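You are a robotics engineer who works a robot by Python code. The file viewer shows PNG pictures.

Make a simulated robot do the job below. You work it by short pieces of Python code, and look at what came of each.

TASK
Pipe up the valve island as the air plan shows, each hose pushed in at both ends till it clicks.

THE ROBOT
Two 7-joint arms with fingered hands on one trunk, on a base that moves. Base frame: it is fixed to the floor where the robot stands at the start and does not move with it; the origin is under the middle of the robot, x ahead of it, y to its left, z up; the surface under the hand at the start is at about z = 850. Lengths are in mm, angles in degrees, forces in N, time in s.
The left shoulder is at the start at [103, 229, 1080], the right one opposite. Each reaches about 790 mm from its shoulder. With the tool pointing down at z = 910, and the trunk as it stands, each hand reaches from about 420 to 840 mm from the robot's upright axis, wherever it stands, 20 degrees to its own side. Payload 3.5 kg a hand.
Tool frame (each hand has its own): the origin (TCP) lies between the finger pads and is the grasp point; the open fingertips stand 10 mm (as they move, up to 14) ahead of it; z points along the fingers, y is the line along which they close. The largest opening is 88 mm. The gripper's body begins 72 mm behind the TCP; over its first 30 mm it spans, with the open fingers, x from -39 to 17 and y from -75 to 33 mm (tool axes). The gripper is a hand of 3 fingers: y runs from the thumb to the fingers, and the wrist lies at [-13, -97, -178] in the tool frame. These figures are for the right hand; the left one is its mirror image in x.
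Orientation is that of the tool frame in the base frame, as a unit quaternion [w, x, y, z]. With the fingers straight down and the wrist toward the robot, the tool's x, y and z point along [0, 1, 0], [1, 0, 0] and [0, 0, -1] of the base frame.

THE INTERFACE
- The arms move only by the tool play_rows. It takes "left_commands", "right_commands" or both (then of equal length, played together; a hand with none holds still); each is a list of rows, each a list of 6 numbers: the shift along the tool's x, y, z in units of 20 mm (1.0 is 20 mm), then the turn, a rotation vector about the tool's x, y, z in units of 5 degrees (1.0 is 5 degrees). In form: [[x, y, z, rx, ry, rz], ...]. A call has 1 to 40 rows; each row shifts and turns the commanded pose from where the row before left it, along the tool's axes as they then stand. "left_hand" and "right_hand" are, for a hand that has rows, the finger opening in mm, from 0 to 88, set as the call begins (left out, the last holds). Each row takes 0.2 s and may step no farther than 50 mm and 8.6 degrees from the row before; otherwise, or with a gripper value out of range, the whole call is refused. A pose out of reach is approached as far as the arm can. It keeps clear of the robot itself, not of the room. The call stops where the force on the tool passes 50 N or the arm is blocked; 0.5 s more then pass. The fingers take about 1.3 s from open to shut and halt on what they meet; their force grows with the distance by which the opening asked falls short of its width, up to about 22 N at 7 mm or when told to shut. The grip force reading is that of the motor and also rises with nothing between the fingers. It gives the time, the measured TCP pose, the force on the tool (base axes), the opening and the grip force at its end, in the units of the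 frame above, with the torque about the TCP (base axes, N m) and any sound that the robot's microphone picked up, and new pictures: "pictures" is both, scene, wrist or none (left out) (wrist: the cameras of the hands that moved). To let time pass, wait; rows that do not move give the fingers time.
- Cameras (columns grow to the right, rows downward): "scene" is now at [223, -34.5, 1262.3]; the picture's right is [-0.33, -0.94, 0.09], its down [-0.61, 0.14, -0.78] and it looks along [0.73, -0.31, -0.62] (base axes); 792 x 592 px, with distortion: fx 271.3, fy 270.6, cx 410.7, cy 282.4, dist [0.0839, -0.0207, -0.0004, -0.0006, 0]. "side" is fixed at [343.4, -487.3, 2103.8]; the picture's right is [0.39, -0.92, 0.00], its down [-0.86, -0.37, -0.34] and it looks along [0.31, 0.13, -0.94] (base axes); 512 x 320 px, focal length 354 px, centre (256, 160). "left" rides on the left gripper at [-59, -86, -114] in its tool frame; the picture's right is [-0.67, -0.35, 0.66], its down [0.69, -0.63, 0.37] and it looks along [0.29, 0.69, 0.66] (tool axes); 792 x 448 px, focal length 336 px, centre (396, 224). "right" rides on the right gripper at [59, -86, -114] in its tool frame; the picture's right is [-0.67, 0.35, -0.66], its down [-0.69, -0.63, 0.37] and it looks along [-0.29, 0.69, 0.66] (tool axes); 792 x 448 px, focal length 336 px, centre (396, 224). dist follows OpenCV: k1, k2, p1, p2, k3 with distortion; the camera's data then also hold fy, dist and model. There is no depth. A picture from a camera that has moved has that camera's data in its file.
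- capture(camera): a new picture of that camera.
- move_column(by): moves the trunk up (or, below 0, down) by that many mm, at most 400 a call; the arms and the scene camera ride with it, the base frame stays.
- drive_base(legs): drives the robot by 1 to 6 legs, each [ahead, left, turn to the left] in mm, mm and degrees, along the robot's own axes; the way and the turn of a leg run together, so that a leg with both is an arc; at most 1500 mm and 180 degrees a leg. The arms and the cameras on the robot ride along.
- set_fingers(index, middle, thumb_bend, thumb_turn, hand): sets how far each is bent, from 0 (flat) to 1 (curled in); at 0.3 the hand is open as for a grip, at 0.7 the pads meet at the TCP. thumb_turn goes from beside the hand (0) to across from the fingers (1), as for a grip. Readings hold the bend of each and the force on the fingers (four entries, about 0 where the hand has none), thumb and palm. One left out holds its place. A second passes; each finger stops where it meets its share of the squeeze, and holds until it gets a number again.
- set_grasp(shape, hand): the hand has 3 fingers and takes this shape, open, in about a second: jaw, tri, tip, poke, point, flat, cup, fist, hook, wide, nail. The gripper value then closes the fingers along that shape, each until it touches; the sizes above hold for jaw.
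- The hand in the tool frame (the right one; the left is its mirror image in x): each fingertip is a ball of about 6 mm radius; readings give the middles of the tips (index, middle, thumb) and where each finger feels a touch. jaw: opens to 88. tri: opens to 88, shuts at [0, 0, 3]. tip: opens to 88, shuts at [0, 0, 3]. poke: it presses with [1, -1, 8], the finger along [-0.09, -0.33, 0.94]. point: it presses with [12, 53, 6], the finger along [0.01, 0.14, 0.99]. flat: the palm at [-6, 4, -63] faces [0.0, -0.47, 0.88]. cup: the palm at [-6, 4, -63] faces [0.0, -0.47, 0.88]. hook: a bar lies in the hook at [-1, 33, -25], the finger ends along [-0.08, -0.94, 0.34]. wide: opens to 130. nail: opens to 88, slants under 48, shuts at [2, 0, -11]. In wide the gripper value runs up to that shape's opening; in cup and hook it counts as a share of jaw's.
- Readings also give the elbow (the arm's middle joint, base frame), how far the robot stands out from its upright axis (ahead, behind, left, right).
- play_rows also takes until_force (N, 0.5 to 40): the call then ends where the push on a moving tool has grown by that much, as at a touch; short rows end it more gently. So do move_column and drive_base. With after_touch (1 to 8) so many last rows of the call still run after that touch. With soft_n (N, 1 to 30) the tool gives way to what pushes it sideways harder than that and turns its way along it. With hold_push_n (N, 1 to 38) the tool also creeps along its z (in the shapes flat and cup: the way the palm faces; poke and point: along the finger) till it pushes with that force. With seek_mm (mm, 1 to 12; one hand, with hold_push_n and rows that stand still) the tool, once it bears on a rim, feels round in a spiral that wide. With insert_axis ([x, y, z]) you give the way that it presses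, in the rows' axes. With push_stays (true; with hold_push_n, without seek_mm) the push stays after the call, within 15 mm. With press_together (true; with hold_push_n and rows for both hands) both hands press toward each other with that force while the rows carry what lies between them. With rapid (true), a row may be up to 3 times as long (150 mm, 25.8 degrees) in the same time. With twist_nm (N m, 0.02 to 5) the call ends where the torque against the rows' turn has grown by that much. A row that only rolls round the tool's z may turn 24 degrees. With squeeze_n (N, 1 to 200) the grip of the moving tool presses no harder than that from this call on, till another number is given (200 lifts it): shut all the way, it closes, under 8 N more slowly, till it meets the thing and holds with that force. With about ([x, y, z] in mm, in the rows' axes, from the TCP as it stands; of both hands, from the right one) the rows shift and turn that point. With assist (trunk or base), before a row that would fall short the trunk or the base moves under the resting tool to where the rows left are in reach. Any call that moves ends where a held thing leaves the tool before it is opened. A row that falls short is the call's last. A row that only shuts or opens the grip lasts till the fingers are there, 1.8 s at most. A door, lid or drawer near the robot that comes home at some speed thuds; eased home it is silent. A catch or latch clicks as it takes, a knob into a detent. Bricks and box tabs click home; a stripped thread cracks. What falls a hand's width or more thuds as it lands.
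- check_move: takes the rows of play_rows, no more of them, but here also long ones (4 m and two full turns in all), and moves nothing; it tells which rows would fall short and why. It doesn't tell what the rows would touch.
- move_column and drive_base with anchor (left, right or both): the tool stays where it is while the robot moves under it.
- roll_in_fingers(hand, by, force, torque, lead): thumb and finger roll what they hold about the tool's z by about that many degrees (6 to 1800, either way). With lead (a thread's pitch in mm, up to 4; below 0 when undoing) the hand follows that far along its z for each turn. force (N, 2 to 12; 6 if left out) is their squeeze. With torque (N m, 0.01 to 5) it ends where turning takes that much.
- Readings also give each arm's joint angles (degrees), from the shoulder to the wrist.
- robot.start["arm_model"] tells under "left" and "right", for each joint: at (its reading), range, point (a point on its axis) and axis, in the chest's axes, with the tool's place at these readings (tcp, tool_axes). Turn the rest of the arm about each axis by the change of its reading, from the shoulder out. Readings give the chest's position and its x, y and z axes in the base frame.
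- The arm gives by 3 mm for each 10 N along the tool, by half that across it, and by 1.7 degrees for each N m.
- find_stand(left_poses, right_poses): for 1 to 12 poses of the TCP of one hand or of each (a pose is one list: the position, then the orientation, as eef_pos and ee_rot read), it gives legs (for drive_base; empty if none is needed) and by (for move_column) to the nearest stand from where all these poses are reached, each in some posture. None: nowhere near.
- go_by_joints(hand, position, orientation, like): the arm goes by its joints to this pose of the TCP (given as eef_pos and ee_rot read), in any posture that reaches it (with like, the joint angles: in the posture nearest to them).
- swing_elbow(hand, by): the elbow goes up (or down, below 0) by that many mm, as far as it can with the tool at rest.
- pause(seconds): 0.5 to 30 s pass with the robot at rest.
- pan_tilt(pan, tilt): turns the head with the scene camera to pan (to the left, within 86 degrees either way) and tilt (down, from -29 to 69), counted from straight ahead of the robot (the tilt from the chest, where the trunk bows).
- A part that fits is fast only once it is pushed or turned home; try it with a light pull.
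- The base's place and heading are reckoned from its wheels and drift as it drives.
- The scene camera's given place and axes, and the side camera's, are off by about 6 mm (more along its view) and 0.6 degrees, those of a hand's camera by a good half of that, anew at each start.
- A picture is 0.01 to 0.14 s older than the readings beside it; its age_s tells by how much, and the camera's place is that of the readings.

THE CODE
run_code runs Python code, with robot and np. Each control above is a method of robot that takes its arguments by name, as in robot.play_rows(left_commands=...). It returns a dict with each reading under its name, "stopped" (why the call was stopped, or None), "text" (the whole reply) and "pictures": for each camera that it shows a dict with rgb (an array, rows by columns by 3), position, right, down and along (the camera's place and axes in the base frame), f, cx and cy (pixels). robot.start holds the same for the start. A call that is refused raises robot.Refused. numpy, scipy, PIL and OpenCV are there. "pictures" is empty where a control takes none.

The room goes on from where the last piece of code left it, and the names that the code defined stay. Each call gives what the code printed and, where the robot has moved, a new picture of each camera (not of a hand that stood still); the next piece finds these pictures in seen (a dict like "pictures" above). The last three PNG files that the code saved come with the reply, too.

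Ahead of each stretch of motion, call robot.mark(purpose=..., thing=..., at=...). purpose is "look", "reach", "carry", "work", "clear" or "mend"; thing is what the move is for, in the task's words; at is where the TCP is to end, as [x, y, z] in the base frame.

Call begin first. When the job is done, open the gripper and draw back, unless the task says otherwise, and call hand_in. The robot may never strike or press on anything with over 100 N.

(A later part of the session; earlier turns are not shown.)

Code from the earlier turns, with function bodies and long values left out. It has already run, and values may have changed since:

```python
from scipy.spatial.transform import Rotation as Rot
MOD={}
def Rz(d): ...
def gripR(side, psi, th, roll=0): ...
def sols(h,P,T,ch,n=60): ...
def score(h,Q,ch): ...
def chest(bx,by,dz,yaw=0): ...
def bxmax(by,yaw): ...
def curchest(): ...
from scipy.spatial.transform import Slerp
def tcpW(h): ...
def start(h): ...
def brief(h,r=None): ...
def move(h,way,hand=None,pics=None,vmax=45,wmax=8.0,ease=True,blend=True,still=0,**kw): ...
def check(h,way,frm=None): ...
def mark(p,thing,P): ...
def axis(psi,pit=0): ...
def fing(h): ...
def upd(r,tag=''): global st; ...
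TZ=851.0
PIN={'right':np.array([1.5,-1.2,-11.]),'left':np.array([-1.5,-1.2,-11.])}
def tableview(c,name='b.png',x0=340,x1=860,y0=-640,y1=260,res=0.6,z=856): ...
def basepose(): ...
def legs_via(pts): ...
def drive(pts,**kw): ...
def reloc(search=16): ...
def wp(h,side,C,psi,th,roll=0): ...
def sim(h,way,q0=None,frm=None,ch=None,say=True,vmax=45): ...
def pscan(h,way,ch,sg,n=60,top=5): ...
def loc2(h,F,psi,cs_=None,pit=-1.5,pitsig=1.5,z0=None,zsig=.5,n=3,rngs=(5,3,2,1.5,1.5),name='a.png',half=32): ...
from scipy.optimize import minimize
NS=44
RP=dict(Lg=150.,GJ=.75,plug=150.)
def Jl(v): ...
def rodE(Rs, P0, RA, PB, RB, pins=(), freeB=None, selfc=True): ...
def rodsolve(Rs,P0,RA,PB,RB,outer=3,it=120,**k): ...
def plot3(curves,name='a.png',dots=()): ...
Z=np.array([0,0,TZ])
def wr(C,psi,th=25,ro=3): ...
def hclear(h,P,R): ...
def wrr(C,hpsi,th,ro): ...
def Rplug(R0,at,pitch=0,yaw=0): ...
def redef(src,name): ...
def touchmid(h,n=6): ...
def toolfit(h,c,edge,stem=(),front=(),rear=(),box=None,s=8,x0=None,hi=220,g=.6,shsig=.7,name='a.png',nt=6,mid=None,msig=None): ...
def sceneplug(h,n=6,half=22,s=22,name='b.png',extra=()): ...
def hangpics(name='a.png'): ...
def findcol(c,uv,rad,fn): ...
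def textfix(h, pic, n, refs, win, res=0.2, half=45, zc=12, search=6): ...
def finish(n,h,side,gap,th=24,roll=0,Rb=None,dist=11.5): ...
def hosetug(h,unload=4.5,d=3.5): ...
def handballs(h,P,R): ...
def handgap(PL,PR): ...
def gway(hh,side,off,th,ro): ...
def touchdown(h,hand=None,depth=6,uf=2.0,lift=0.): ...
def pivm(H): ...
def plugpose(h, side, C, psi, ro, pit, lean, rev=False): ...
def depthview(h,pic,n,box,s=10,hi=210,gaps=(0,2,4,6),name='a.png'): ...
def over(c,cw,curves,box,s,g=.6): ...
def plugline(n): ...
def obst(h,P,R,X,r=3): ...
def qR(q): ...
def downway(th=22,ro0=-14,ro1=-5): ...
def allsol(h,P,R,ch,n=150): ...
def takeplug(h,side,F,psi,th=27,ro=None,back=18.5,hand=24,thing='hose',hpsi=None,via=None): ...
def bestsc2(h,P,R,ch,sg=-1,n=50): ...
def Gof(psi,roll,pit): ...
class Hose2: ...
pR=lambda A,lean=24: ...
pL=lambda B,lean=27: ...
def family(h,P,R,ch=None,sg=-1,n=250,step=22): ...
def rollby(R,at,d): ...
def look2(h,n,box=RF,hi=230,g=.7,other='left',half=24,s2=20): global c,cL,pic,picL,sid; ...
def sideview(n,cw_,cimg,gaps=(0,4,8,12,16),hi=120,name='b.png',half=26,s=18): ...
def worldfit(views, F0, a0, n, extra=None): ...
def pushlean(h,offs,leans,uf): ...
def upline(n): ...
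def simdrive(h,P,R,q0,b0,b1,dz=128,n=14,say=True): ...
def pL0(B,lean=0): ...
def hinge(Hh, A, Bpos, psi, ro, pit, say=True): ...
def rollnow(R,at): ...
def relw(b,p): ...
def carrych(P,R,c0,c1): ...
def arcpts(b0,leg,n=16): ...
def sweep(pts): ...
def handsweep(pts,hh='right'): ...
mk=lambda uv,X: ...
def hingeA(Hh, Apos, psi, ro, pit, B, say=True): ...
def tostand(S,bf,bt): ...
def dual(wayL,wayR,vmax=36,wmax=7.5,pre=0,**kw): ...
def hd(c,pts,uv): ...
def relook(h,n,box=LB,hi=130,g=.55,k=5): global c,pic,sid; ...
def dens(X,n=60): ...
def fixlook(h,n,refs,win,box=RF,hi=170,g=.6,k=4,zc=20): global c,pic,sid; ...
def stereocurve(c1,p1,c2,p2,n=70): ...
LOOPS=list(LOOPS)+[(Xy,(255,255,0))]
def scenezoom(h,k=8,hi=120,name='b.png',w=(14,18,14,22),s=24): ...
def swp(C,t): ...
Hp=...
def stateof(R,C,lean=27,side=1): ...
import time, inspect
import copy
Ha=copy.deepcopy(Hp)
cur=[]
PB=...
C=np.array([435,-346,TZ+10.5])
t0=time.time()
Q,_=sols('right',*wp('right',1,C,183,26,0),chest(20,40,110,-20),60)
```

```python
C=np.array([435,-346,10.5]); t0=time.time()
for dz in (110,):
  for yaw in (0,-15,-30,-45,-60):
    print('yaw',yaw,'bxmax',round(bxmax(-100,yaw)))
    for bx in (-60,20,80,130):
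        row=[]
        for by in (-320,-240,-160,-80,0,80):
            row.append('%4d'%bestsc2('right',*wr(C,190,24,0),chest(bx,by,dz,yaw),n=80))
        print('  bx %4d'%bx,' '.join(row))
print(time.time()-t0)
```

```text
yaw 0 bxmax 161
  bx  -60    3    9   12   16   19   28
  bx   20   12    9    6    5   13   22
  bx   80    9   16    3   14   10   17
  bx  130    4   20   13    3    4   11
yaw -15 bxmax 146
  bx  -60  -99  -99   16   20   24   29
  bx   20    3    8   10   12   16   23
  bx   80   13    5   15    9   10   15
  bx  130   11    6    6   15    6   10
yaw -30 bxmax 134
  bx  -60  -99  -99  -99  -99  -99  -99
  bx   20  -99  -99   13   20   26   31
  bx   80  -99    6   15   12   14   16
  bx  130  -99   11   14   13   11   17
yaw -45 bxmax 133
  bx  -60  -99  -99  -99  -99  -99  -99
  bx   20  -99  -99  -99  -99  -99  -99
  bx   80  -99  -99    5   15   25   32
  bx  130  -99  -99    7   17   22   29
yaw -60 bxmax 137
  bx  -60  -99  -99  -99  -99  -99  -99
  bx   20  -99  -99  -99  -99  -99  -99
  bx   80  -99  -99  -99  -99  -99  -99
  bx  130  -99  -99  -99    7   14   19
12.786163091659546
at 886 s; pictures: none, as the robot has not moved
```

```python
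def swingway(lean=25):
    return [pR(A,lean) for A in [(640,-350,300,-45,0,45),(590,-385,270,-70,0,40),(520,-400,190,-120,0,20),(470,-385,100,-155,0,5),(445,-368,30,-168,0,-3),(435,-346,10,-172,0,0)]]
t0=time.time(); wy=swingway()
for S in [(140,-240,0),(140,-150,0),(80,-240,0),(130,-80,-15),(20,0,-15),(20,40,-20),(20,0,-30),(80,0,-45),(80,-80,-45),(130,0,-45),(80,-80,-30),(130,-160,-30),(20,-80,-30),(50,-40,-35)]:
    for dz in (40,110):
        v,q,sc=pscan('right',wy,chest(S[0],S[1],dz,S[2]),-1,n=60); 
        v2,q2,sc2=pscan('right',wy[::-1],chest(S[0],S[1],dz,S[2]),-1,n=60)
        print(S,dz,int(v),None if q is None else q.round().astype(int),sc,'| up',int(v2),None if q2 is None else q2.round().astype(int),sc2)
print(time.time()-t0)
```

```text
(140, -240, 0) 40 -103 [ 111   54  -66  130   91 -137   69] [13, 12, 5, 4, -103] | up -216 [ 113   30 -105  119  153 -113 -147] [15, 3, -145, -206, -216]
(140, -240, 0) 110 4 [ 151   37 -132  128   69  -83   89] [15, 19, 10, 4, 4] | up -212 [ 103   22 -115  107  142 -104 -158] [20, 11, -118, -189, -212]
(140, -150, 0) 40 -108 [ 166   68 -135  138   68  -80   64] [4, 5, 8, -108, 3] | up -246 [ 127   39 -127  131  140  -91 -166] [8, 5, -138, -203, -246]
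(140, -150, 0) 110 -111 [ 142   62 -131  137   56  -88   77] [6, 8, 7, -111, -106] | up -306 [ 107   33 -126  118  131  -92 -166] [10, 5, -128, -182, -306]
(80, -240, 0) 40 3 [ 154   50 -123  119   75  -81   65] [19, 17, 7, 7, 3] | up 3 [ 139   15 -135  108  161  -82  169] [6, 7, 8, 22, 24]
(80, -240, 0) 110 5 [ 150   32 -140  116   62  -69   85] [14, 25, 13, 5, 5] | up 4 [ 121    7 -138   95  156  -80  167] [5, 8, 17, 27, 27]
(130, -80, -15) 40 6 [103  66 -63 125  65 -93  31] [15, 13, 16, 6, 6] | up 6 [ 139   23 -140  120  139  -76  164] [6, 11, 22, 15, 16]
(130, -80, -15) 110 5 [ 134   57 -123  123   42  -68   64] [18, 19, 15, 5, 5] | up 4 [ 120   17 -141  107  133  -75  166] [4, 11, 21, 18, 18]
(20, 0, -15) 40 15 [ 95  61 -58  97  56 -68   3] [41, 27, 30, 17, 15] | up 8 [ 127   33 -139   95  136  -91  150] [15, 24, 36, 40, 42]
(20, 0, -15) 110 18 [ 117   57 -113   93   35  -43   40] [43, 43, 32, 20, 18] | up 10 [  42  -12    8   80    5 -153  110] [13, 14, 18, 31, 48]
(20, 40, -20) 40 20 [ 129   59 -110   90   51  -36   20] [46, 44, 36, 22, 20] | up 19 [ 117   39 -123   89  130 -107  153] [23, 30, 40, 47, 50]
(20, 40, -20) 110 24 [ 114   53 -110   85   34  -34   33] [46, 48, 41, 27, 24] | up 21 [  96   32 -114   74  120 -110  151] [27, 34, 43, 53, 55]
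(20, 0, -30) 40 24 [120  41 -90  78  57 -43   9] [55, 47, 37, 25, 24] | up 5 [ 103   25  -95   75  131 -139  167] [15, 28, 40, 49, 57]
(20, 0, -30) 110 28 [107  35 -90  72  43 -38  14] [57, 43, 39, 30, 28] | up 20 [  90   14  -98   57  115 -126  152] [27, 37, 40, 47, 52]
(80, 0, -45) 40 27 [ 94  11 -36  75  48 -69 -26] [38, 40, 37, 29, 27] | up 26 [ 123    6 -118   74  135 -107  146] [30, 36, 38, 42, 50]
(80, 0, -45) 110 24 [ 124   20 -112   71   32  -25   42] [41, 33, 30, 29, 24] | up 24 [  97    1 -106   57  117 -117  146] [29, 30, 30, 35, 45]
(80, -80, -45) 40 19 [108  14 -58  78  51 -67  -1] [40, 32, 29, 24, 19] | up 18 [ 127   -3 -115   72  143 -111  153] [24, 27, 29, 33, 43]
(80, -80, -45) 110 15 [ 134   11 -117   74   37  -32   55] [35, 26, 22, 18, 15] | up 13 [  96   -7  -99   56  121 -130  159] [20, 22, 22, 27, 38]
(130, 0, -45) 40 23 [ 97  26 -49  91  54 -70  -9] [46, 37, 37, 24, 23] | up 16 [ 124   14 -116   90  131 -107  155] [25, 31, 42, 46, 48]
(130, 0, -45) 110 23 [110  32 -89  88  39 -42  22] [49, 43, 38, 25, 23] | up 15 [ 116    0 -131   76  130  -88  142] [23, 33, 40, 44, 51]
(80, -80, -30) 40 17 [ 98  32 -52  97  53 -84   7] [41, 25, 25, 18, 17] | up 17 [ 133   10 -129   91  146  -94  155] [18, 23, 30, 40, 43]
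(80, -80, -30) 110 17 [ 90  32 -63  94  42 -71  12] [46, 25, 29, 18, 17] | up 11 [ 108    8 -121   78  133 -105  161] [18, 24, 36, 45, 46]
(130, -160, -30) 40 9 [ 160   29 -121  107   59  -51   63] [13, 22, 16, 14, 9] | up 7 [ 140    2 -122   98  153  -92  164] [13, 15, 19, 31, 35]
(130, -160, -30) 110 14 [ 152   16 -131  104   44  -50   85] [20, 32, 24, 15, 14] | up 14 [ 126   -8 -131   86  149  -85  158] [15, 20, 28, 36, 36]
(20, -80, -30) 40 18 [ 98  22 -48  79  47 -74  -5] [48, 42, 28, 23, 18] | up 12 [ 129    4 -131   72  151 -100  146] [23, 25, 34, 43, 54]
(20, -80, -30) 110 22 [112  27 -93  74  44 -48  25] [48, 37, 33, 26, 22] | up 21 [ 106   -1 -125   54  140 -107  147] [25, 30, 34, 38, 49]
(50, -40, -35) 40 22 [113  33 -74  82  55 -57   7] [55, 43, 32, 24, 22] | up 19 [ 123   11 -120   77  140 -108  153] [24, 30, 38, 45, 55]
(50, -40, -35) 110 24 [114  29 -98  77  41 -41  28] [50, 39, 36, 26, 24] | up 17 [  98    6 -108   61  124 -119  154] [25, 33, 36, 41, 51]
17.007980585098267
at 886 s; pictures: none, as the robot has not moved
```

```python
def swing2(Bend,lean=26,C0=(435,-346,10),psi0=184):
    R0=pR((*C0,psi0,0,0),lean)[1]; R1=pR(Bend,lean)[1]; v=Rot.from_matrix(R1@R0.T).as_rotvec()
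    if v[2]<0: v=v*(1-2*np.pi/np.linalg.norm(v))
    out=[]
    for C_,t in [((442,-362,28),.02),((460,-368,100),.14),((505,-368,190),.38),((580,-355,270),.66),((640,-330,305),.88),(Bend[:3],1.)]:
        R=Rot.from_rotvec(v*t).as_matrix()@R0; out.append((np.array(C_,float)+Z-R@PIN['right'],R))
    return out,v
def unwrapS(S,prev):
    S=np.array(S,float); S[3]+=360*round((prev[3]-S[3])/360); return S
Bend=(685,-305,305,-15,0,63)
wy,v=swing2(Bend); print(np.degrees(v).round(),np.degrees(np.linalg.norm(v)))
Ha=copy.deepcopy(Hp); cur=[]
for w,col in zip(wy,[(255,80,80),(255,160,80),(255,255,80),(80,255,80),(80,255,255),(80,80,255)]):
    S=unwrapS(stateof(w[1],w[0]+w[1]@PIN['right']-Z,26,1),Ha.B); print(S.round(),Ha.go(Ha.A,S)); cur.append((Ha.X.copy(),col))
plot3(cur+[(dens(l[0]),(90,90,90)) for l in LOOPS])
g0=pR((435,-346,10,184,0,0),26)
for S in [(20,40,-20),(20,0,-30),(50,-40,-35),(20,-80,-30),(80,0,-45),(80,-80,-45),(20,-40,-25)]:
    v2,q2,sc2=pscan('right',[g0]+wy,chest(S[0],S[1],110,S[2]),-1,n=80); print(S,int(v2),None if q2 is None else q2.round().astype(int),sc2)
```

```text
[-86.   8. 139.] 163.8202569827515
[ 442. -362.   28.  187.    2.    0.] mA [ -3. -16. -32.] mB [  4. -10.  -4.] apex [ 704. -314.    2.] zmin 2
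[ 460. -368.  100.  203.   11.    4.] mA [ -4. -12. -34.] mB [  3. -22.  -8.] apex [ 702. -313.    2.] zmin 1
[ 505. -368.  190.  234.   26.   18.] mA [ -5.  -6. -36.] mB [  0. -39.  -6.] apex [ 676. -318.    2.] zmin 1
[ 580. -355.  270.  271.   32.   41.] mA [ -7.  -0. -34.] mB [ -3. -46.  16.] apex [ 616. -347.   15.] zmin 12
[ 640. -330.  305.  312.   19.   58.] mA [ -7.   5. -33.] mB [ -6. -31.  21.] apex [ 604. -354.   45.] zmin 39
[ 685. -305.  305.  345.   -0.   63.] mA [ -7.   6. -36.] mB [ -7. -20.  19.] apex [ 611. -349.   55.] zmin 46
(20, 40, -20) 19 [ 102   27 -127   70  130 -101  146] [24, 25, 28, 41, 44, 48]
(20, 0, -30) 26 [  98    9 -116   52  129 -114  146] [29, 30, 34, 45, 55, 33]
(50, -40, -35) 18 [ 100    4 -112   56  130 -118  153] [25, 26, 29, 40, 52, 41]
(20, -80, -30) 15 [  97    1 -109   49  133 -123  156] [22, 24, 27, 37, 50, 39]
(80, 0, -45) 5 [  59  -18  -26   51   40 -158  135] [7, 6, 12, 36, 47, 31]
(80, -80, -45) 12 [ 102  -10 -110   51  131 -121  154] [15, 17, 20, 27, 38, 32]
(20, -40, -25) 18 [ 101   12 -119   61  135 -112  153] [23, 22, 26, 37, 48, 47]
at 886 s; pictures: a.png
```

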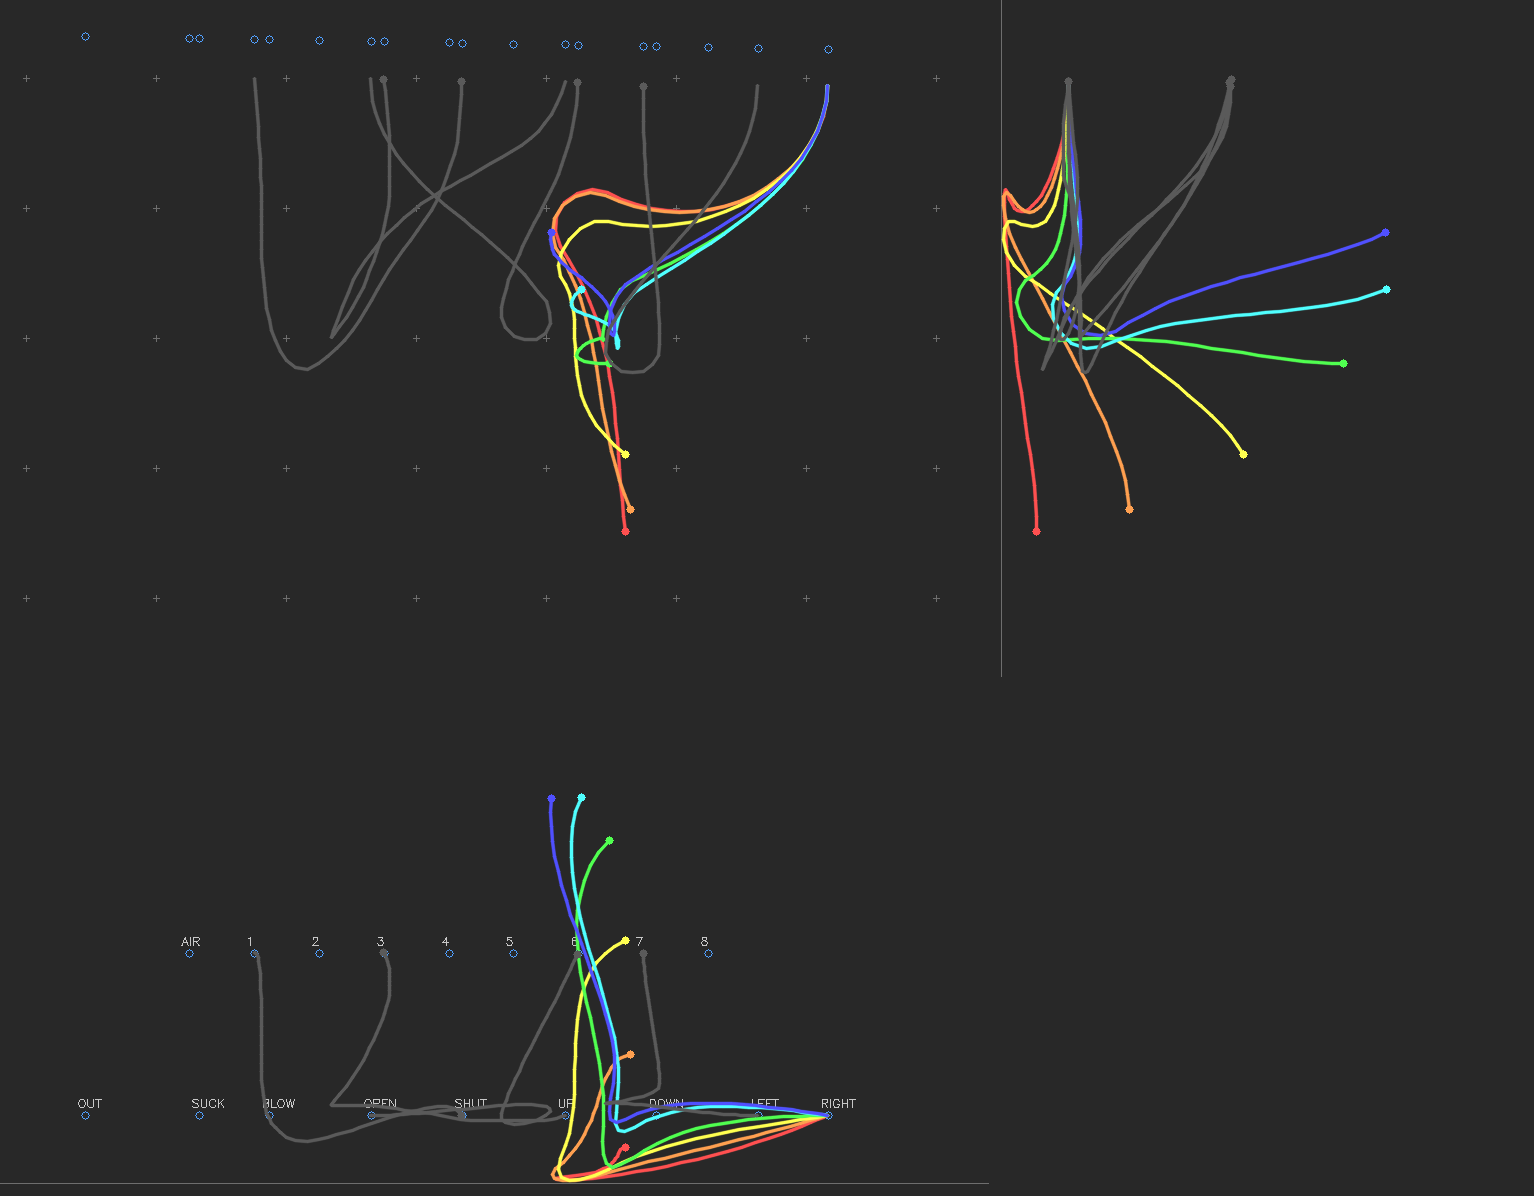

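```python
def leadway(wy,leads,rolls=None):
    out=[]
    for i,((P,R),l) in enumerate(zip(wy,leads)):
        C_=P+R@PIN['right']; G=R@gripR(1,0,26,0).T; G2=G@Rot.from_euler('y',-l,degrees=True).as_matrix()
        if rolls is not None: G2=G2@Rot.from_euler('x',rolls[i],degrees=True).as_matrix()
        R2=G2@gripR(1,0,26,0); out.append((C_-R2@PIN['right'],R2))
    return out
def goG(Hh,w):
    # step the model to a hand pose through rotation interpolation
    G1=w[1]@gripR(1,0,26,0).T; C1=w[0]+w[1]@PIN['right']-Z; G0=Gof(*Hh.B[3:]); C0=Hh.B[:3].copy(); v=Rot.from_matrix(G1@G0.T).as_rotvec(); n=int(max(np.degrees(np.linalg.norm(v))/15,np.linalg.norm(C1-C0)/35))+1
    PA,RA=Hh.endA(Hh.A)
    for i in range(1,n+1):
        G=Rot.from_rotvec(v*i/n).as_matrix()@G0; PB=C0+(C1-C0)*i/n+Z-9*G[:,0]; Hh.Rs=rodsolve(Hh.Rs,PA,RA,PB,G@Hh.off,outer=3 if i<n else 8)
    e=Rot.from_matrix(G1).as_euler('ZYX',degrees=True); Hh.B=np.r_[C1,e[0],e[2],-e[1]]; return Hh.go(Hh.A,Hh.B,1)
for leads,rolls in [([3,10,18,22,16,10],[0,0,0,0,0,0]),([3,10,18,22,16,10],[0,8,20,25,15,0]),([3,10,20,25,18,12],[0,12,30,40,20,0])]:
    w2=leadway(wy,leads,rolls); Ha=copy.deepcopy(Hp); print(leads,rolls)
    for w in w2: s_=goG(Ha,w); print('  ',Ha.B.round(),s_[18:])
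    for S in [(20,40,-20),(20,0,-30),(50,-40,-35),(20,-40,-25)]:
        v2,q2,sc2=pscan('right',[g0]+w2,chest(S[0],S[1],110,S[2]),-1,n=80); print(S,int(v2),None if q2 is None else q2.round().astype(int),sc2)
```

```text
[3, 10, 18, 22, 16, 10] [0, 0, 0, 0, 0, 0]
   [ 442. -362.   28. -173.    2.    3.] ] mB [ 4. -9. -4.] apex [ 704. -314.    2.] zmin 2
   [ 460. -368.  100. -159.   12.   14.] ] mB [  3. -16.  -8.] apex [ 703. -313.    2.] zmin 1
   [ 505. -368.  190. -136.   31.   34.] ] mB [  0. -26.  -5.] apex [ 683. -317.    1.] zmin 1
   [ 580. -355.  270. -112.   49.   58.] ] mB [ -2. -29.  17.] apex [ 611. -353.    8.] zmin 4
   [ 640. -330.  305.  -66.   35.   73.] ] mB [ -5. -18.  21.] apex [ 607. -352.   43.] zmin 36
   [ 685. -305.  305.  -15.   -0.   73.] ] mB [ -6. -11.  18.] apex [ 615. -345.   53.] zmin 44
(20, 40, -20) 23 [  99   29 -121   70  127 -106  149] [25, 27, 26, 26, 33, 47]
(20, 0, -30) 25 [ 101    8 -122   52  133 -109  143] [27, 29, 29, 33, 39, 33]
(50, -40, -35) 21 [ 102    2 -117   56  133 -113  151] [24, 24, 24, 28, 36, 41]
(20, -40, -25) 18 [ 106    9 -129   61  140 -104  148] [23, 25, 26, 26, 32, 40]
[3, 10, 18, 22, 16, 10] [0, 8, 20, 25, 15, 0]
   [ 442. -362.   28. -173.    2.    3.] ] mB [ 4. -9. -4.] apex [ 704. -314.    2.] zmin 2
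   [ 460. -368.  100. -159.   20.   14.] ] mB [  2. -16.  -6.] apex [ 703. -313.    2.] zmin 1
   [ 505. -368.  190. -136.   51.   34.] ] mB [ -2. -26.   3.] apex [ 682. -317.    1.] zmin 1
   [ 580. -355.  270. -112.   74.   58.] ] mB [ -4. -20.  28.] apex [ 606. -359.    9.] zmin 5
   [ 640. -330.  305.  -66.   50.   73.] ] mB [ -6. -12.  25.] apex [ 604. -356.   44.] zmin 38
   [ 685. -305.  305.  -15.   -0.   73.] ] mB [ -6. -11.  18.] apex [ 615. -345.   53.] zmin 44
(20, 40, -20) 13 [  48   -9    8   69    7 -150  112] [15, 15, 25, 47, 53, 48]
(20, 0, -30) 20 [ 102    7 -126   52  136 -106  141] [27, 28, 23, 20, 21, 30]
(50, -40, -35) 16 [ 105    1 -123   56  137 -108  148] [24, 22, 20, 16, 16, 23]
(20, -40, -25) 13 [  96   15 -110   61  130 -121  159] [22, 21, 16, 13, 13, 19]
[3, 10, 20, 25, 18, 12] [0, 12, 30, 40, 20, 0]
   [ 442. -362.   28. -173.    2.    3.] ] mB [ 4. -9. -4.] apex [ 704. -314.    2.] zmin 2
   [ 460. -368.  100. -159.   24.   14.] ] mB [  2. -17.  -5.] apex [ 703. -313.    2.] zmin 1
   [ 505. -368.  190. -137.   61.   36.] ] mB [ -3. -25.   7.] apex [ 682. -317.    1.] zmin 1
   [ 580. -355.  270. -116.   93.   60.] ] mB [ -5. -11.  32.] apex [ 602. -364.    9.] zmin 5
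   [ 640. -330.  305.  -70.   59.   74.] ] mB [-6. -8. 26.] apex [ 603. -357.   45.] zmin 38
   [ 685. -305.  305.  -15.    0.   75.] ] mB [-6. -9. 18.] apex [ 616. -345.   53.] zmin 44
(20, 40, -20) 12 [  49  -11   11   69    0 -146  108] [14, 16, 25, 49, 55, 48]
(20, 0, -30) 12 [  97   10 -114   52  128 -115  146] [27, 25, 17, 13, 12, 16]
(50, -40, -35) 4 [  97    5 -106   56  127 -123  156] [24, 20, 15, 8, 4, 7]
(20, -40, -25) 4 [  52  -19    1   60   15 -160  130] [5, 5, 13, 44, 56, 46]
at 886 s; pictures: none, as the robot has not moved
```

```python
SEG=np.linalg.norm(Hp.X[1]-Hp.X[0]); print(SEG)
def rodEr(R,P0,RA,PB,RB,ring,kap=1e-4,k0=24):
    E,T,X,M,F_=rodE(R,P0,RA,PB,RB)[:5]; T=T.copy()
    d=X[1:]-X[:-1]; u=np.clip(((ring-X[:-1])*d).sum(1)/(d*d).sum(1),0,1); Y=X[:-1]+u[:,None]*d; D=np.linalg.norm(Y-ring,axis=1); D[:k0]=1e9; k=D.argmin(); g=kap*(Y[k]-ring)
    T[:k]+=np.cross(d[:k],g); T[k]+=np.cross(u[k]*d[k],g)
    return E+.5*kap*D[k]**2,T,X,M,(NS-k-u[k])*SEG,-g,d[k]/SEG
def ringgo(Hh,B,ring,outer=6):
    PA,RA=Hh.endA(Hh.A); B=np.array(B,float); G=Gof(*B[3:]); PB=B[:3]+Z-9*G[:,0]; RB=G@Hh.off; ring=np.array(ring,float)+Z; Rs=Hh.Rs
    for o in range(outer):
        def f2(x):
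            v=x.reshape(-1,3); R=Rot.from_rotvec(v).as_matrix()@Rs; E,T,*_=rodEr(R,PA,RA,PB,RB,ring); return E*100,np.einsum('nji,nj->ni',Jl(v),T).ravel()*100
        r=minimize(f2,np.zeros(NS*3),jac=True,method='L-BFGS-B',options=dict(maxiter=150,maxcor=30,gtol=1e-5,ftol=1e-12)); Rs=Rot.from_rotvec(r.x.reshape(-1,3)).as_matrix()@Rs
        if np.abs(r.x).max()<2e-3: break
    Hh.Rs=Rs; Hh.B=B; E,T,Hh.X,M,s_,f_,t_=rodEr(Rs,PA,RA,PB,RB,ring); k=RP['Lg']**3/1e3; Hh.mB=(-M[-1]*k)@G
    return 'mB %s s %d f %s tang hd %d pit %d apex %s'%(Hh.mB.round(),s_,(f_*RP['Lg']**3).round(),np.degrees(np.arctan2(t_[1],t_[0])),np.degrees(np.arcsin(t_[2])),(Hh.X[22]-Z).round())
w2=leadway(wy,[3,10,18,22,16,10]); Ha=copy.deepcopy(Hp)
for w in w2: goG(Ha,w)
Ha.go(Ha.A,np.r_[705,-290,300,Ha.B[3]+10,0,68]); print(Ha.B,Ha.mB.round()); X=Ha.X-Z
for k in range(44,22,-2): print(round((44-k)*SEG),X[k].round(),((X[k]-X[k-1])/SEG).round(2))
Hb=copy.deepcopy(Ha); r0=X[33]; B0=Ha.B.copy(); B1=np.r_[770,-275,178,-1,5,0]; r1=np.array([640,-290,175.]); cur=[(Ha.X.copy(),(255,255,255))]
for t in np.linspace(0,1,7)[1:]:
    print(round(t,2),ringgo(Hb,B0+(B1-B0)*t,r0+(r1-r0)*t)); cur.append((Hb.X.copy(),(255,int(255*t),80)))
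for r_ in [(640,-290,165),(640,-280,175),(640,-300,165),(620,-300,165),(620,-290,175),(660,-285,170)]:
    print(r_,ringgo(Hb,B1,r_))
plot3(cur+[(dens(l[0]),(90,90,90)) for l in LOOPS])
```

```text
12.0681818181818
[ 705. -290.  300.   -5.    0.   68.] [ -8. -10.  20.]
0 [ 702. -290.  291.] [0.36 0.01 0.93]
24 [ 693. -291.  268.] [0.31 0.15 0.94]
48 [ 686. -296.  246.] [0.28 0.25 0.93]
72 [ 679. -302.  223.] [0.28 0.31 0.91]
97 [ 673. -310.  201.] [0.29 0.35 0.89]
121 [ 665. -319.  180.] [0.32 0.36 0.88]
145 [ 657. -327.  159.] [0.37 0.34 0.86]
169 [ 648. -335.  138.] [0.44 0.29 0.85]
193 [ 637. -342.  118.] [0.52 0.19 0.84]
217 [ 624. -345.   98.] [0.6  0.03 0.8 ]
241 [ 613. -344.   77.] [-0.1  -0.18  0.98]
0.17 mB [ -8. -10.  22.] s 118 f [-134.   21.   51.] tang hd 46 pit 56 apex [ 611. -349.   46.]
0.33 mB [-9. -7. 22.] s 108 f [-309.   67.  151.] tang hd 44 pit 51 apex [ 603. -357.   42.]
0.5 mB [-9. -2. 21.] s 103 f [-510.  166.  320.] tang hd 37 pit 43 apex [ 596. -363.   43.]
0.67 mB [-11.   5.  16.] s 103 f [-670.  325.  540.] tang hd 33 pit 35 apex [ 592. -368.   49.]
0.83 mB [-12.   8.   9.] s 109 f [-873.  493.  714.] tang hd 35 pit 30 apex [ 589. -369.   59.]
1.0 mB [-13.   9.   2.] s 120 f [-891.  722.  891.] tang hd 36 pit 26 apex [ 591. -367.   73.]
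(640, -290, 165) mB [-13.   2.   3.] s 121 f [-969.  669.  703.] tang hd 35 pit 29 apex [ 593. -364.   61.]
(640, -280, 175) mB [-14.  11.  -6.] s 120 f [-822.  942.  945.] tang hd 23 pit 21 apex [ 596. -359.   71.]
(640, -300, 165) mB [-13.   1.  10.] s 123 f [-811.  508.  691.] tang hd 36 pit 26 apex [ 588. -370.   66.]
(620, -300, 165) mB [-14.   4.   4.] s 144 f [-985.  756.  793.] tang hd 35 pit 25 apex [ 588. -368.   78.]
(620, -290, 175) mB [-14.  11.  -1.] s 140 f [-1230.   960.   980.] tang hd 34 pit 25 apex [ 592. -365.   86.]
(660, -285, 170) mB [-12.   3.   2.] s 100 f [-738.  648.  775.] tang hd 27 pit 24 apex [ 595. -363.   54.]
at 886 s; pictures: a.png
```

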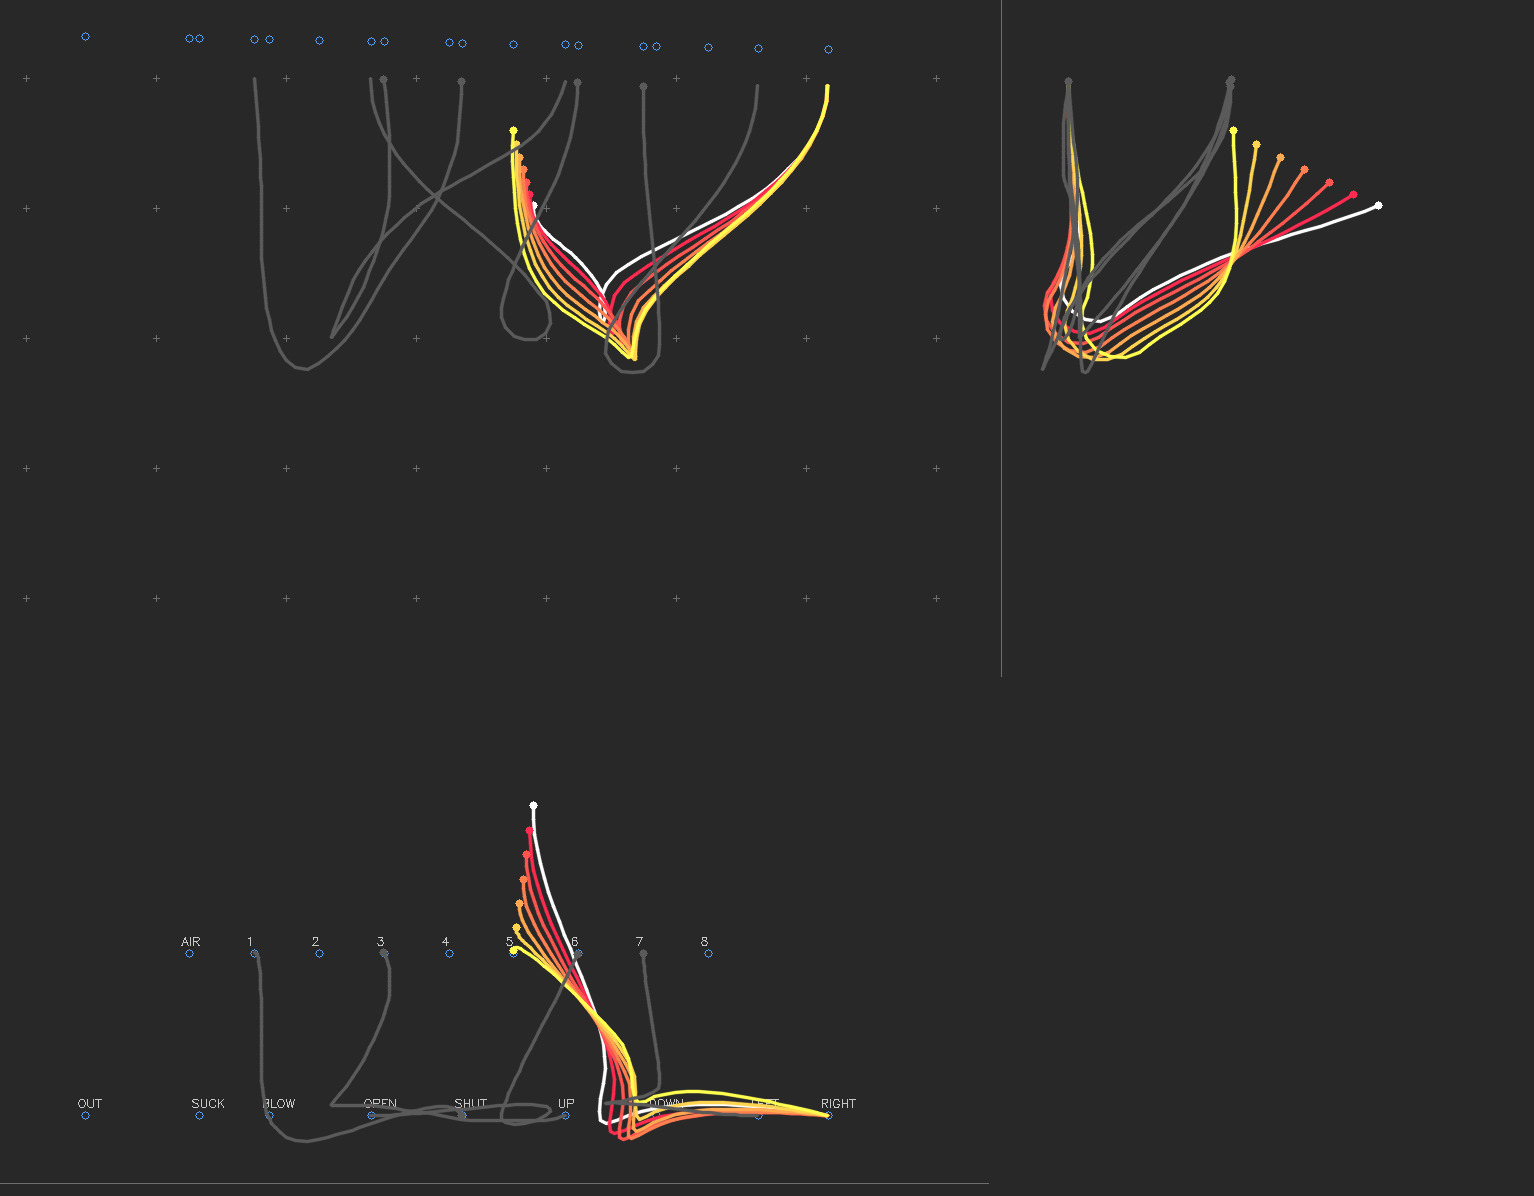

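```python
RINGP=np.array([-2,-2,-22.])
def ringpose(C,t,zd):
    x=np.array(t,float)/np.linalg.norm(t); z=np.array(zd,float); z=z-(z@x)*x; z/=np.linalg.norm(z); R=np.array([x,np.cross(z,x),z]).T
    return np.array(C,float)+Z-R@RINGP,R
Lcap=ringpose((659,-325,165),(.48,.38,.79),(.75,-.45,-.3)); Lpre=(Lcap[0]-55*Lcap[1][:,2],Lcap[1]); Lfin=ringpose((640,-290,165),(.7,.45,.55),(.7,-.45,-.5)); Lend=ringpose((675,-292,163),(.7,.45,.55),(.7,-.45,-.5))
Rh=pR((705,-290,300,-5,0,68),26); Rf=pR((770,-275,178,-1,5,0),26); Re=pR((812,-275.5,177,-1,5,0),30)
print(Lcap[1].round(2),Lfin[1].round(2)); print('gaps',handgap(Lcap,Rh),handgap(Lpre,Rh),handgap(Lfin,Rf),handgap(Lend,Re))
for t in (.25,.5,.75):
    I=lambda a,b,t:(a[0]+(b[0]-a[0])*t,Slerp([0,1],Rot.from_matrix([a[1],b[1]]))(t).as_matrix()); print(t,handgap(I(Lcap,Lfin,t),I(Rh,Rf,t)))
for l in LOOPS[:4]: print([obst('left',*w,dens(l[0])) for w in (Lpre,Lcap,Lfin,Lend)],[obst('right',*w,dens(l[0])) for w in (Rf,Re)])
for S in [(145,-150,0),(145,-200,0),(145,-250,0),(135,-160,-10)]:
    ch=chest(S[0],S[1],110,S[2])
    for hh,w in (('left',[Lpre,Lcap,Lfin,Lend]),('right',[Rh,Rf,Re])):
        v2,q2,sc2=pscan(hh,w,ch,-1,n=80); print(S,hh,int(v2),None if q2 is None else q2.round().astype(int),sc2)
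```

```text
[[ 0.48 -0.26  0.84]
 [ 0.38 -0.8  -0.47]
 [ 0.79  0.54 -0.28]] [[ 0.7  -0.02  0.71]
 [ 0.45 -0.76 -0.47]
 [ 0.55  0.65 -0.52]]
gaps 28.0 26.0 50.0 47.0
0.25 29.0
0.5 28.0
0.75 33.0
[np.float64(118.0), np.float64(71.0), np.float64(101.0), np.float64(83.0)] [np.float64(53.0), np.float64(50.0)]
[np.float64(84.0), np.float64(38.0), np.float64(61.0), np.float64(41.0)] [np.float64(17.0), np.float64(9.0)]
[np.float64(90.0), np.float64(58.0), np.float64(79.0), np.float64(56.0)] [np.float64(63.0), np.float64(62.0)]
[np.float64(97.0), np.float64(79.0), np.float64(100.0), np.float64(82.0)] [np.float64(137.0), np.float64(139.0)]
(145, -150, 0) left 39 [ 57  22 -62 104 -18 -27  31] [39, 43, 48]
(145, -150, 0) right 19 [ 36  32 -12 124  41 -53 -59] [23, 44]
(145, -200, 0) left 33 [ 45  24 -50 110   7 -21  -4] [43, 37, 46]
(145, -200, 0) right 21 [ 40  25 -18 123  33 -57 -54] [24, 43]
(145, -250, 0) left 28 [ 38  29 -42 115  30 -20 -29] [42, 33, 41]
(145, -250, 0) right 24 [ 39   2 -12 119  30 -63 -72] [27, 40]
(135, -160, -10) left 31 [ 39  24 -43 113   6 -27  -6] [45, 35, 42]
(135, -160, -10) right 15 [ 115   54 -115  113  -19  -54   68] [31, 15]
at 886 s; pictures: none, as the robot has not moved
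```

```python
h='left'; P,R=start(h); P1=P-26*R[:,2]
Lpark=pL((640,110,300,-5,-25,25),30)
wL=[(P1,R),(P1+[-32,45,22],R),pL((705,50,190,0,-18,12),28),Lpark]
sim(h,wL); print([obst(h,*w,plugline('1'),7) for w in wL],[hclear(h,*w).min() for w in wL])
b0=basepose(); S1=(20,0,-30); Lp1=pL(tostand((640,110,300,-5,-25,25),b0,S1),30); print('gap to swing',[handgap(Lp1,w) for w in [g0]+w2])
mark('clear','red hose',wL[-1][0])
r=upd(robot.play_rows(left_commands=[[0]*6]*2,left_hand=24)); brief(h,r); fing(h)
r=move(h,wL,vmax=32)
```

```text
0 q [ 85  40 -92  62 -42  28  80] minscore 42 lim 42 arm 128 hand 37 body 261
1 q [ 83  52 -88  77 -53  27  90] minscore 50 lim 50 arm 152 hand 55 body 272
2 q [ 51  68 -39  97 -74  43  84] minscore 47 lim 47 arm 211 hand 86 body 295
3 q [ 29  67   1 106 -71  62  68] minscore 38 lim 38 arm 171 hand 158 body 304
[np.float64(26.0), np.float64(46.0), np.float64(143.0), np.float64(278.0)] [np.float64(37.0), np.float64(71.0), np.float64(136.0), np.float64(244.0)]
gap to swing [np.float64(225.0), np.float64(223.0), np.float64(173.0), np.float64(152.0), np.float64(203.0), np.float64(238.0), np.float64(235.0)]
left t=887.5 P=[817.  -91.5 895.7] F=[-0.3  0.3 -0.5] M=[0.02 0.03 0.01] w=24.5 g=0.0 q=[ 85  34 -96  50 -31  32  68] el=[ 495.  146. 1147.] err=[ 6.5 -1.8  0.7] 0.1deg
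   left_mean force : [1.64, 0.37, -0.55]
   right_mean force : [-0.09, 0.23, -0.07]
   left joints allow a turn about the tool's z of : [20.0, -170.0]
  tips [[-0.9, 18.0, -9.8], [7.1, -3.2, -39.7], [-1.0, -19.4, -10.9]] ff [0.0, 0.0, 0.0, 0.0, 0.1, 0.0] touch None
left t=891.3 P=[ 650.8  102.6 1146.7] F=[-0.2 -0.6  0. ] M=[ 0.01 -0.02 -0.06] w=24.3 g=0.1 q=[ 61  97 -56 108  -9  42  29] el=[ 281.  371. 1239.] err=[ 2.  -1.8 -0.4] 0.1deg
   left joints allow a turn about the tool's z of : [190.0, -40.0]
at 891 s; pictures: scene, left, side
```

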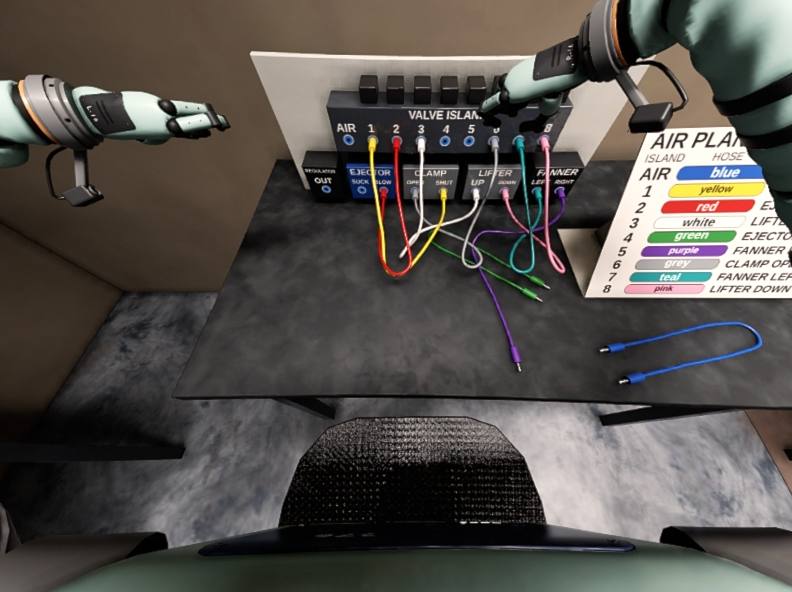

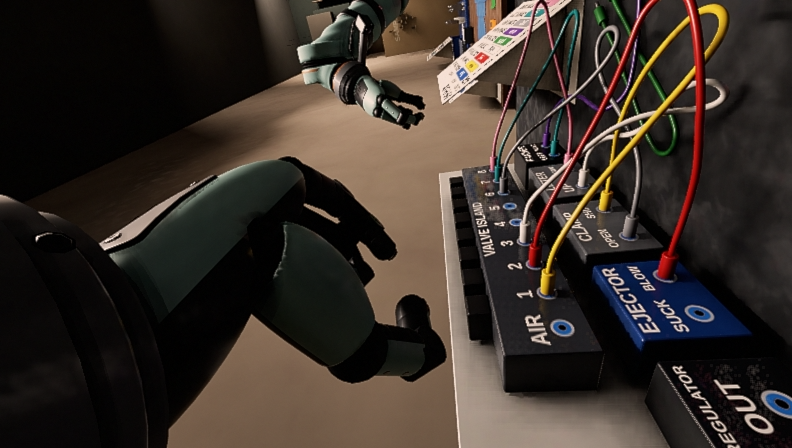

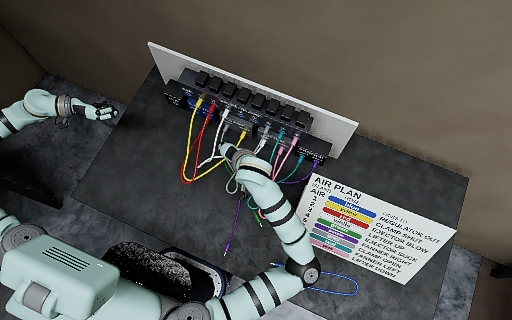

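```python
print(basepose()); print(sweep([S1])); handsweep([S1],'right'); handsweep([S1],'left'); print(legs_via([S1]))
ch1=chest(20,0,110,-30); print(curchest()[0].round(),ch1[0].round())
Pn,Rn=tcpW('right'); b0=basepose(); Rr=Rz(S1[2]-b0[2]); Pn1=np.r_[S1[:2],0]+Rr@(Pn-[b0[0],b0[1],0]); Rn1=Rr@Rn
pre=wr((441,-348,80),186,26,0); mid=wr((440,-375,190),-120,26,0)
q,_=sim('right',[mid,pre,g0]+w2+[Rh],frm=(Pn1,Rn1),ch=ch1)
simdrive('right',*Rh,q,S1,(145,-175,0),dz=110)
```

```text
(np.float64(138.18711436269078), np.float64(-151.0587459654587), np.float64(-0.014619497800348658))
base [47, 54, 62, 69, 77, 84, 91, 98, 105, 112, 117, 122, 127, 132, 136, 141]
left [214, 211, 209, 208, 207, 208, 209, 211, 214, 217, 221, 222, 224, 226, 229, 233]
right [169, 186, 189, 190, 194, 199, 207, 212, 218, 225, 233, 243, 254, 266, 279, 292]
[ 47 207 169]
[(656, -290, 220), (630, -306, 203), (604, -321, 188), (576, -334, 175), (548, -346, 163), (519, -356, 155), (490, -365, 154), (460, -371, 161), (429, -376, 175), (399, -379, 194)]
[(641, 108, 618), (639, 91, 602), (635, 75, 586), (631, 60, 570), (625, 44, 554), (619, 29, 539), (612, 14, 524), (604, 0, 510), (595, -13, 496), (585, -27, 483)]
[[-155.03479113088625, 116.62934197130903, -29.98538050219965]]
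[ 143. -152. 1178.] [  29.   -8. 1173.]
0 q [  95   42  -76   99   94 -122  107] minscore 30 lim 30 arm 231 hand 200 body 208
1 q [ 109   13 -119   59  137 -114  143] minscore 27 lim 27 arm 229 hand 93 body 169
2 q [  98    9 -116   52  130 -113  145] minscore 27 lim 27 arm 160 hand 23 body 179
3 q [  95   10 -107   48  124 -124  144] minscore 28 lim 28 arm 166 hand 40 body 196
4 q [ 105    8 -115   53  123 -129  135] minscore 29 lim 29 arm 179 hand 61 body 172
5 q [ 110   12 -115   70   93 -133  121] minscore 30 lim 30 arm 210 hand 109 body 154
6 q [ 103   25 -104   82   24 -104   81] minscore 32 lim 32 arm 218 hand 131 body 169
7 q [ 94  34 -89  76 -30 -46  62] minscore 45 lim 45 arm 226 hand 163 body 225
8 q [ 97  27 -90  53 -94 -23 113] minscore 33 lim 33 arm 237 hand 150 body 225
9 q [ 102   15 -108   28 -112  -42  163] minscore 8 lim 8 arm 220 hand 138 body 192
drive scores [8, 26, 39, 48, 56, 60, 53, 47, 42, 37, 32, 28, 24, 20] [ 36.  13.  -5. 124.  44. -63. -74.]
at 891 s; pictures: none, as the robot has not moved
```

```python
mark('reach','purple hose',g0[0])
r=drive([S1]); cwS=reloc(25); print(basepose())
Fp=np.array([416,-347,TZ+7.]); tableview(cwS,'b.png',340,760,-560,-160,.4,TZ+7)
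```

```text
legs [[-155.0, 116.6, -30.0]]
scene 4 ports; offset [ 0.   2.2 -0.3] spread [0.  0.3 0.3] ncc 0.95 {'4': ([2.0, -0.1], 0.95, 1.0), '5': ([1.9, -0.1], 0.95, 1.0), 'OUT': ([2.5, -0.6], 0.96, 1.0), 'SUCK': ([2.3, -0.4], 0.98, 1.0)}
rms 0.09 panel [ 827.05   -1.04 1027.82  902.8 ] +- [0. 0. 0. 0.] pitch -49.97 stand [18.44  6.66 -1.71] +- [1.41 4.55 0.28]
base [ 22.1   0.7 -30.3]
(np.float64(22.093833449257527), np.float64(0.684222936086595), np.float64(-30.30792682146246))
at 894 s; pictures: scene, right, left, side, b.png
```

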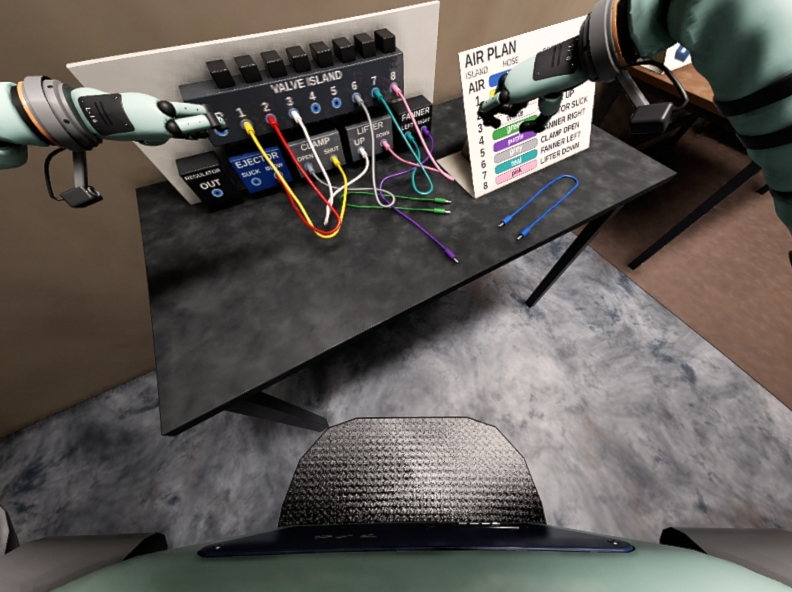

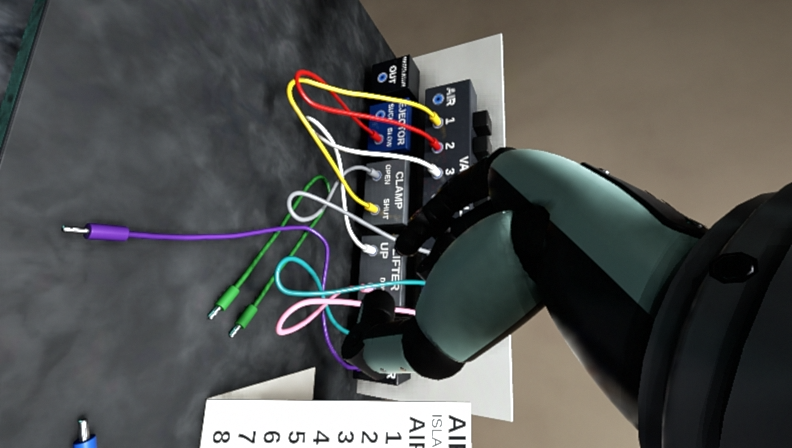

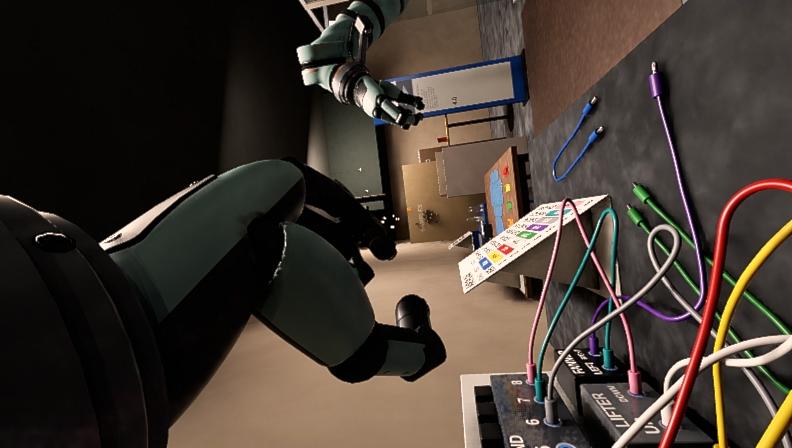

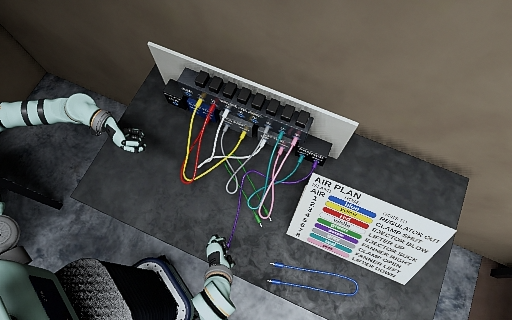

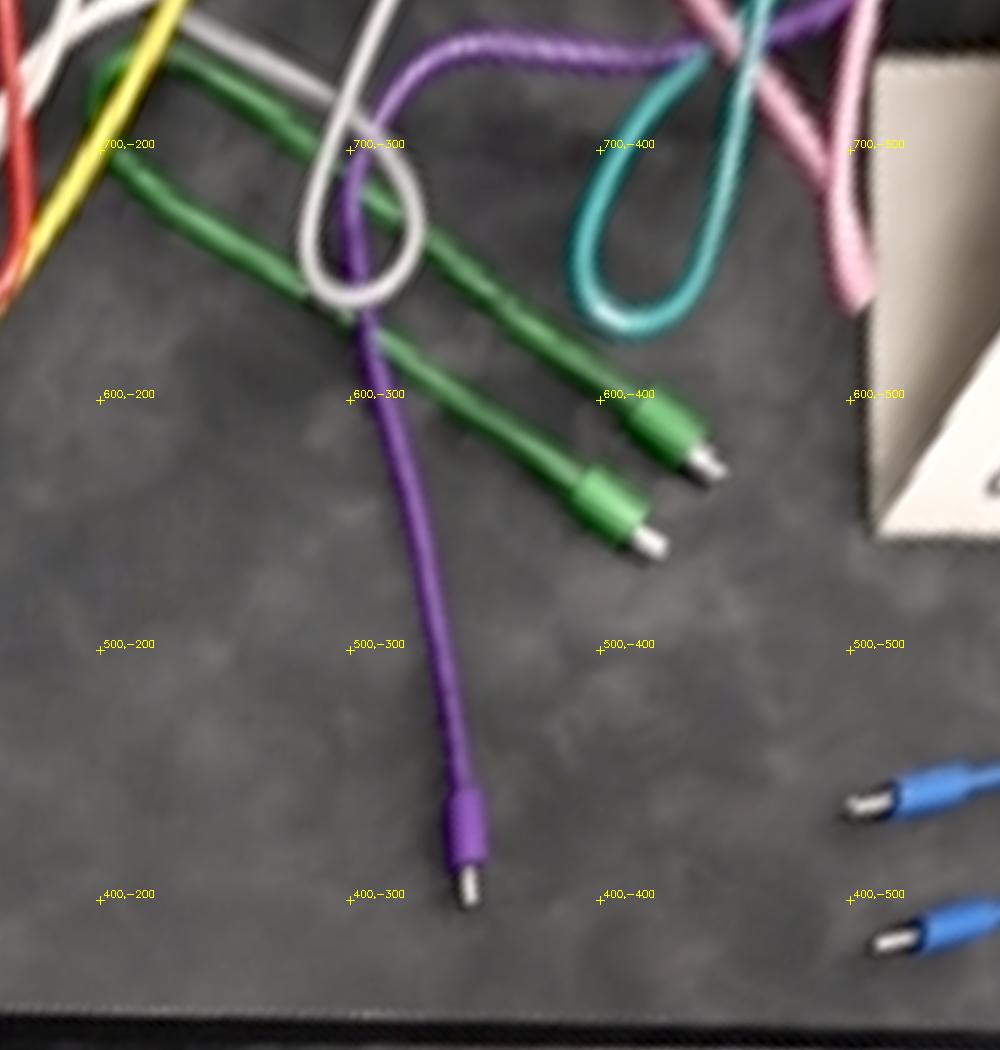

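```python
h='right'
Fp,psip,pitp=loc2(h,[415,-347,TZ+7],183,cwS,n=2); print(Fp.round(1),psip,pitp)
Cp=Fp-19.5*axis(psip,0); pre=wr((Cp[0]+8,Cp[1],78),psip,26,1); mid=wr((430,-372,185),-120,26,0); g=wr((Cp[0],Cp[1],8),psip,26,1)
print(check(h,[mid,pre,g]+w2))
```

```text
plug [ 417.  -347.2  857.9] psi 187.9 pit -1.1 cam shifts [-0.   0.  -0.1 -0.2]
[ 417.  -347.2  857.9] 187.87062198248918 -1.1317338645931827
('every row is in reach', 40)
at 894 s; pictures: scene, side, a.png
```

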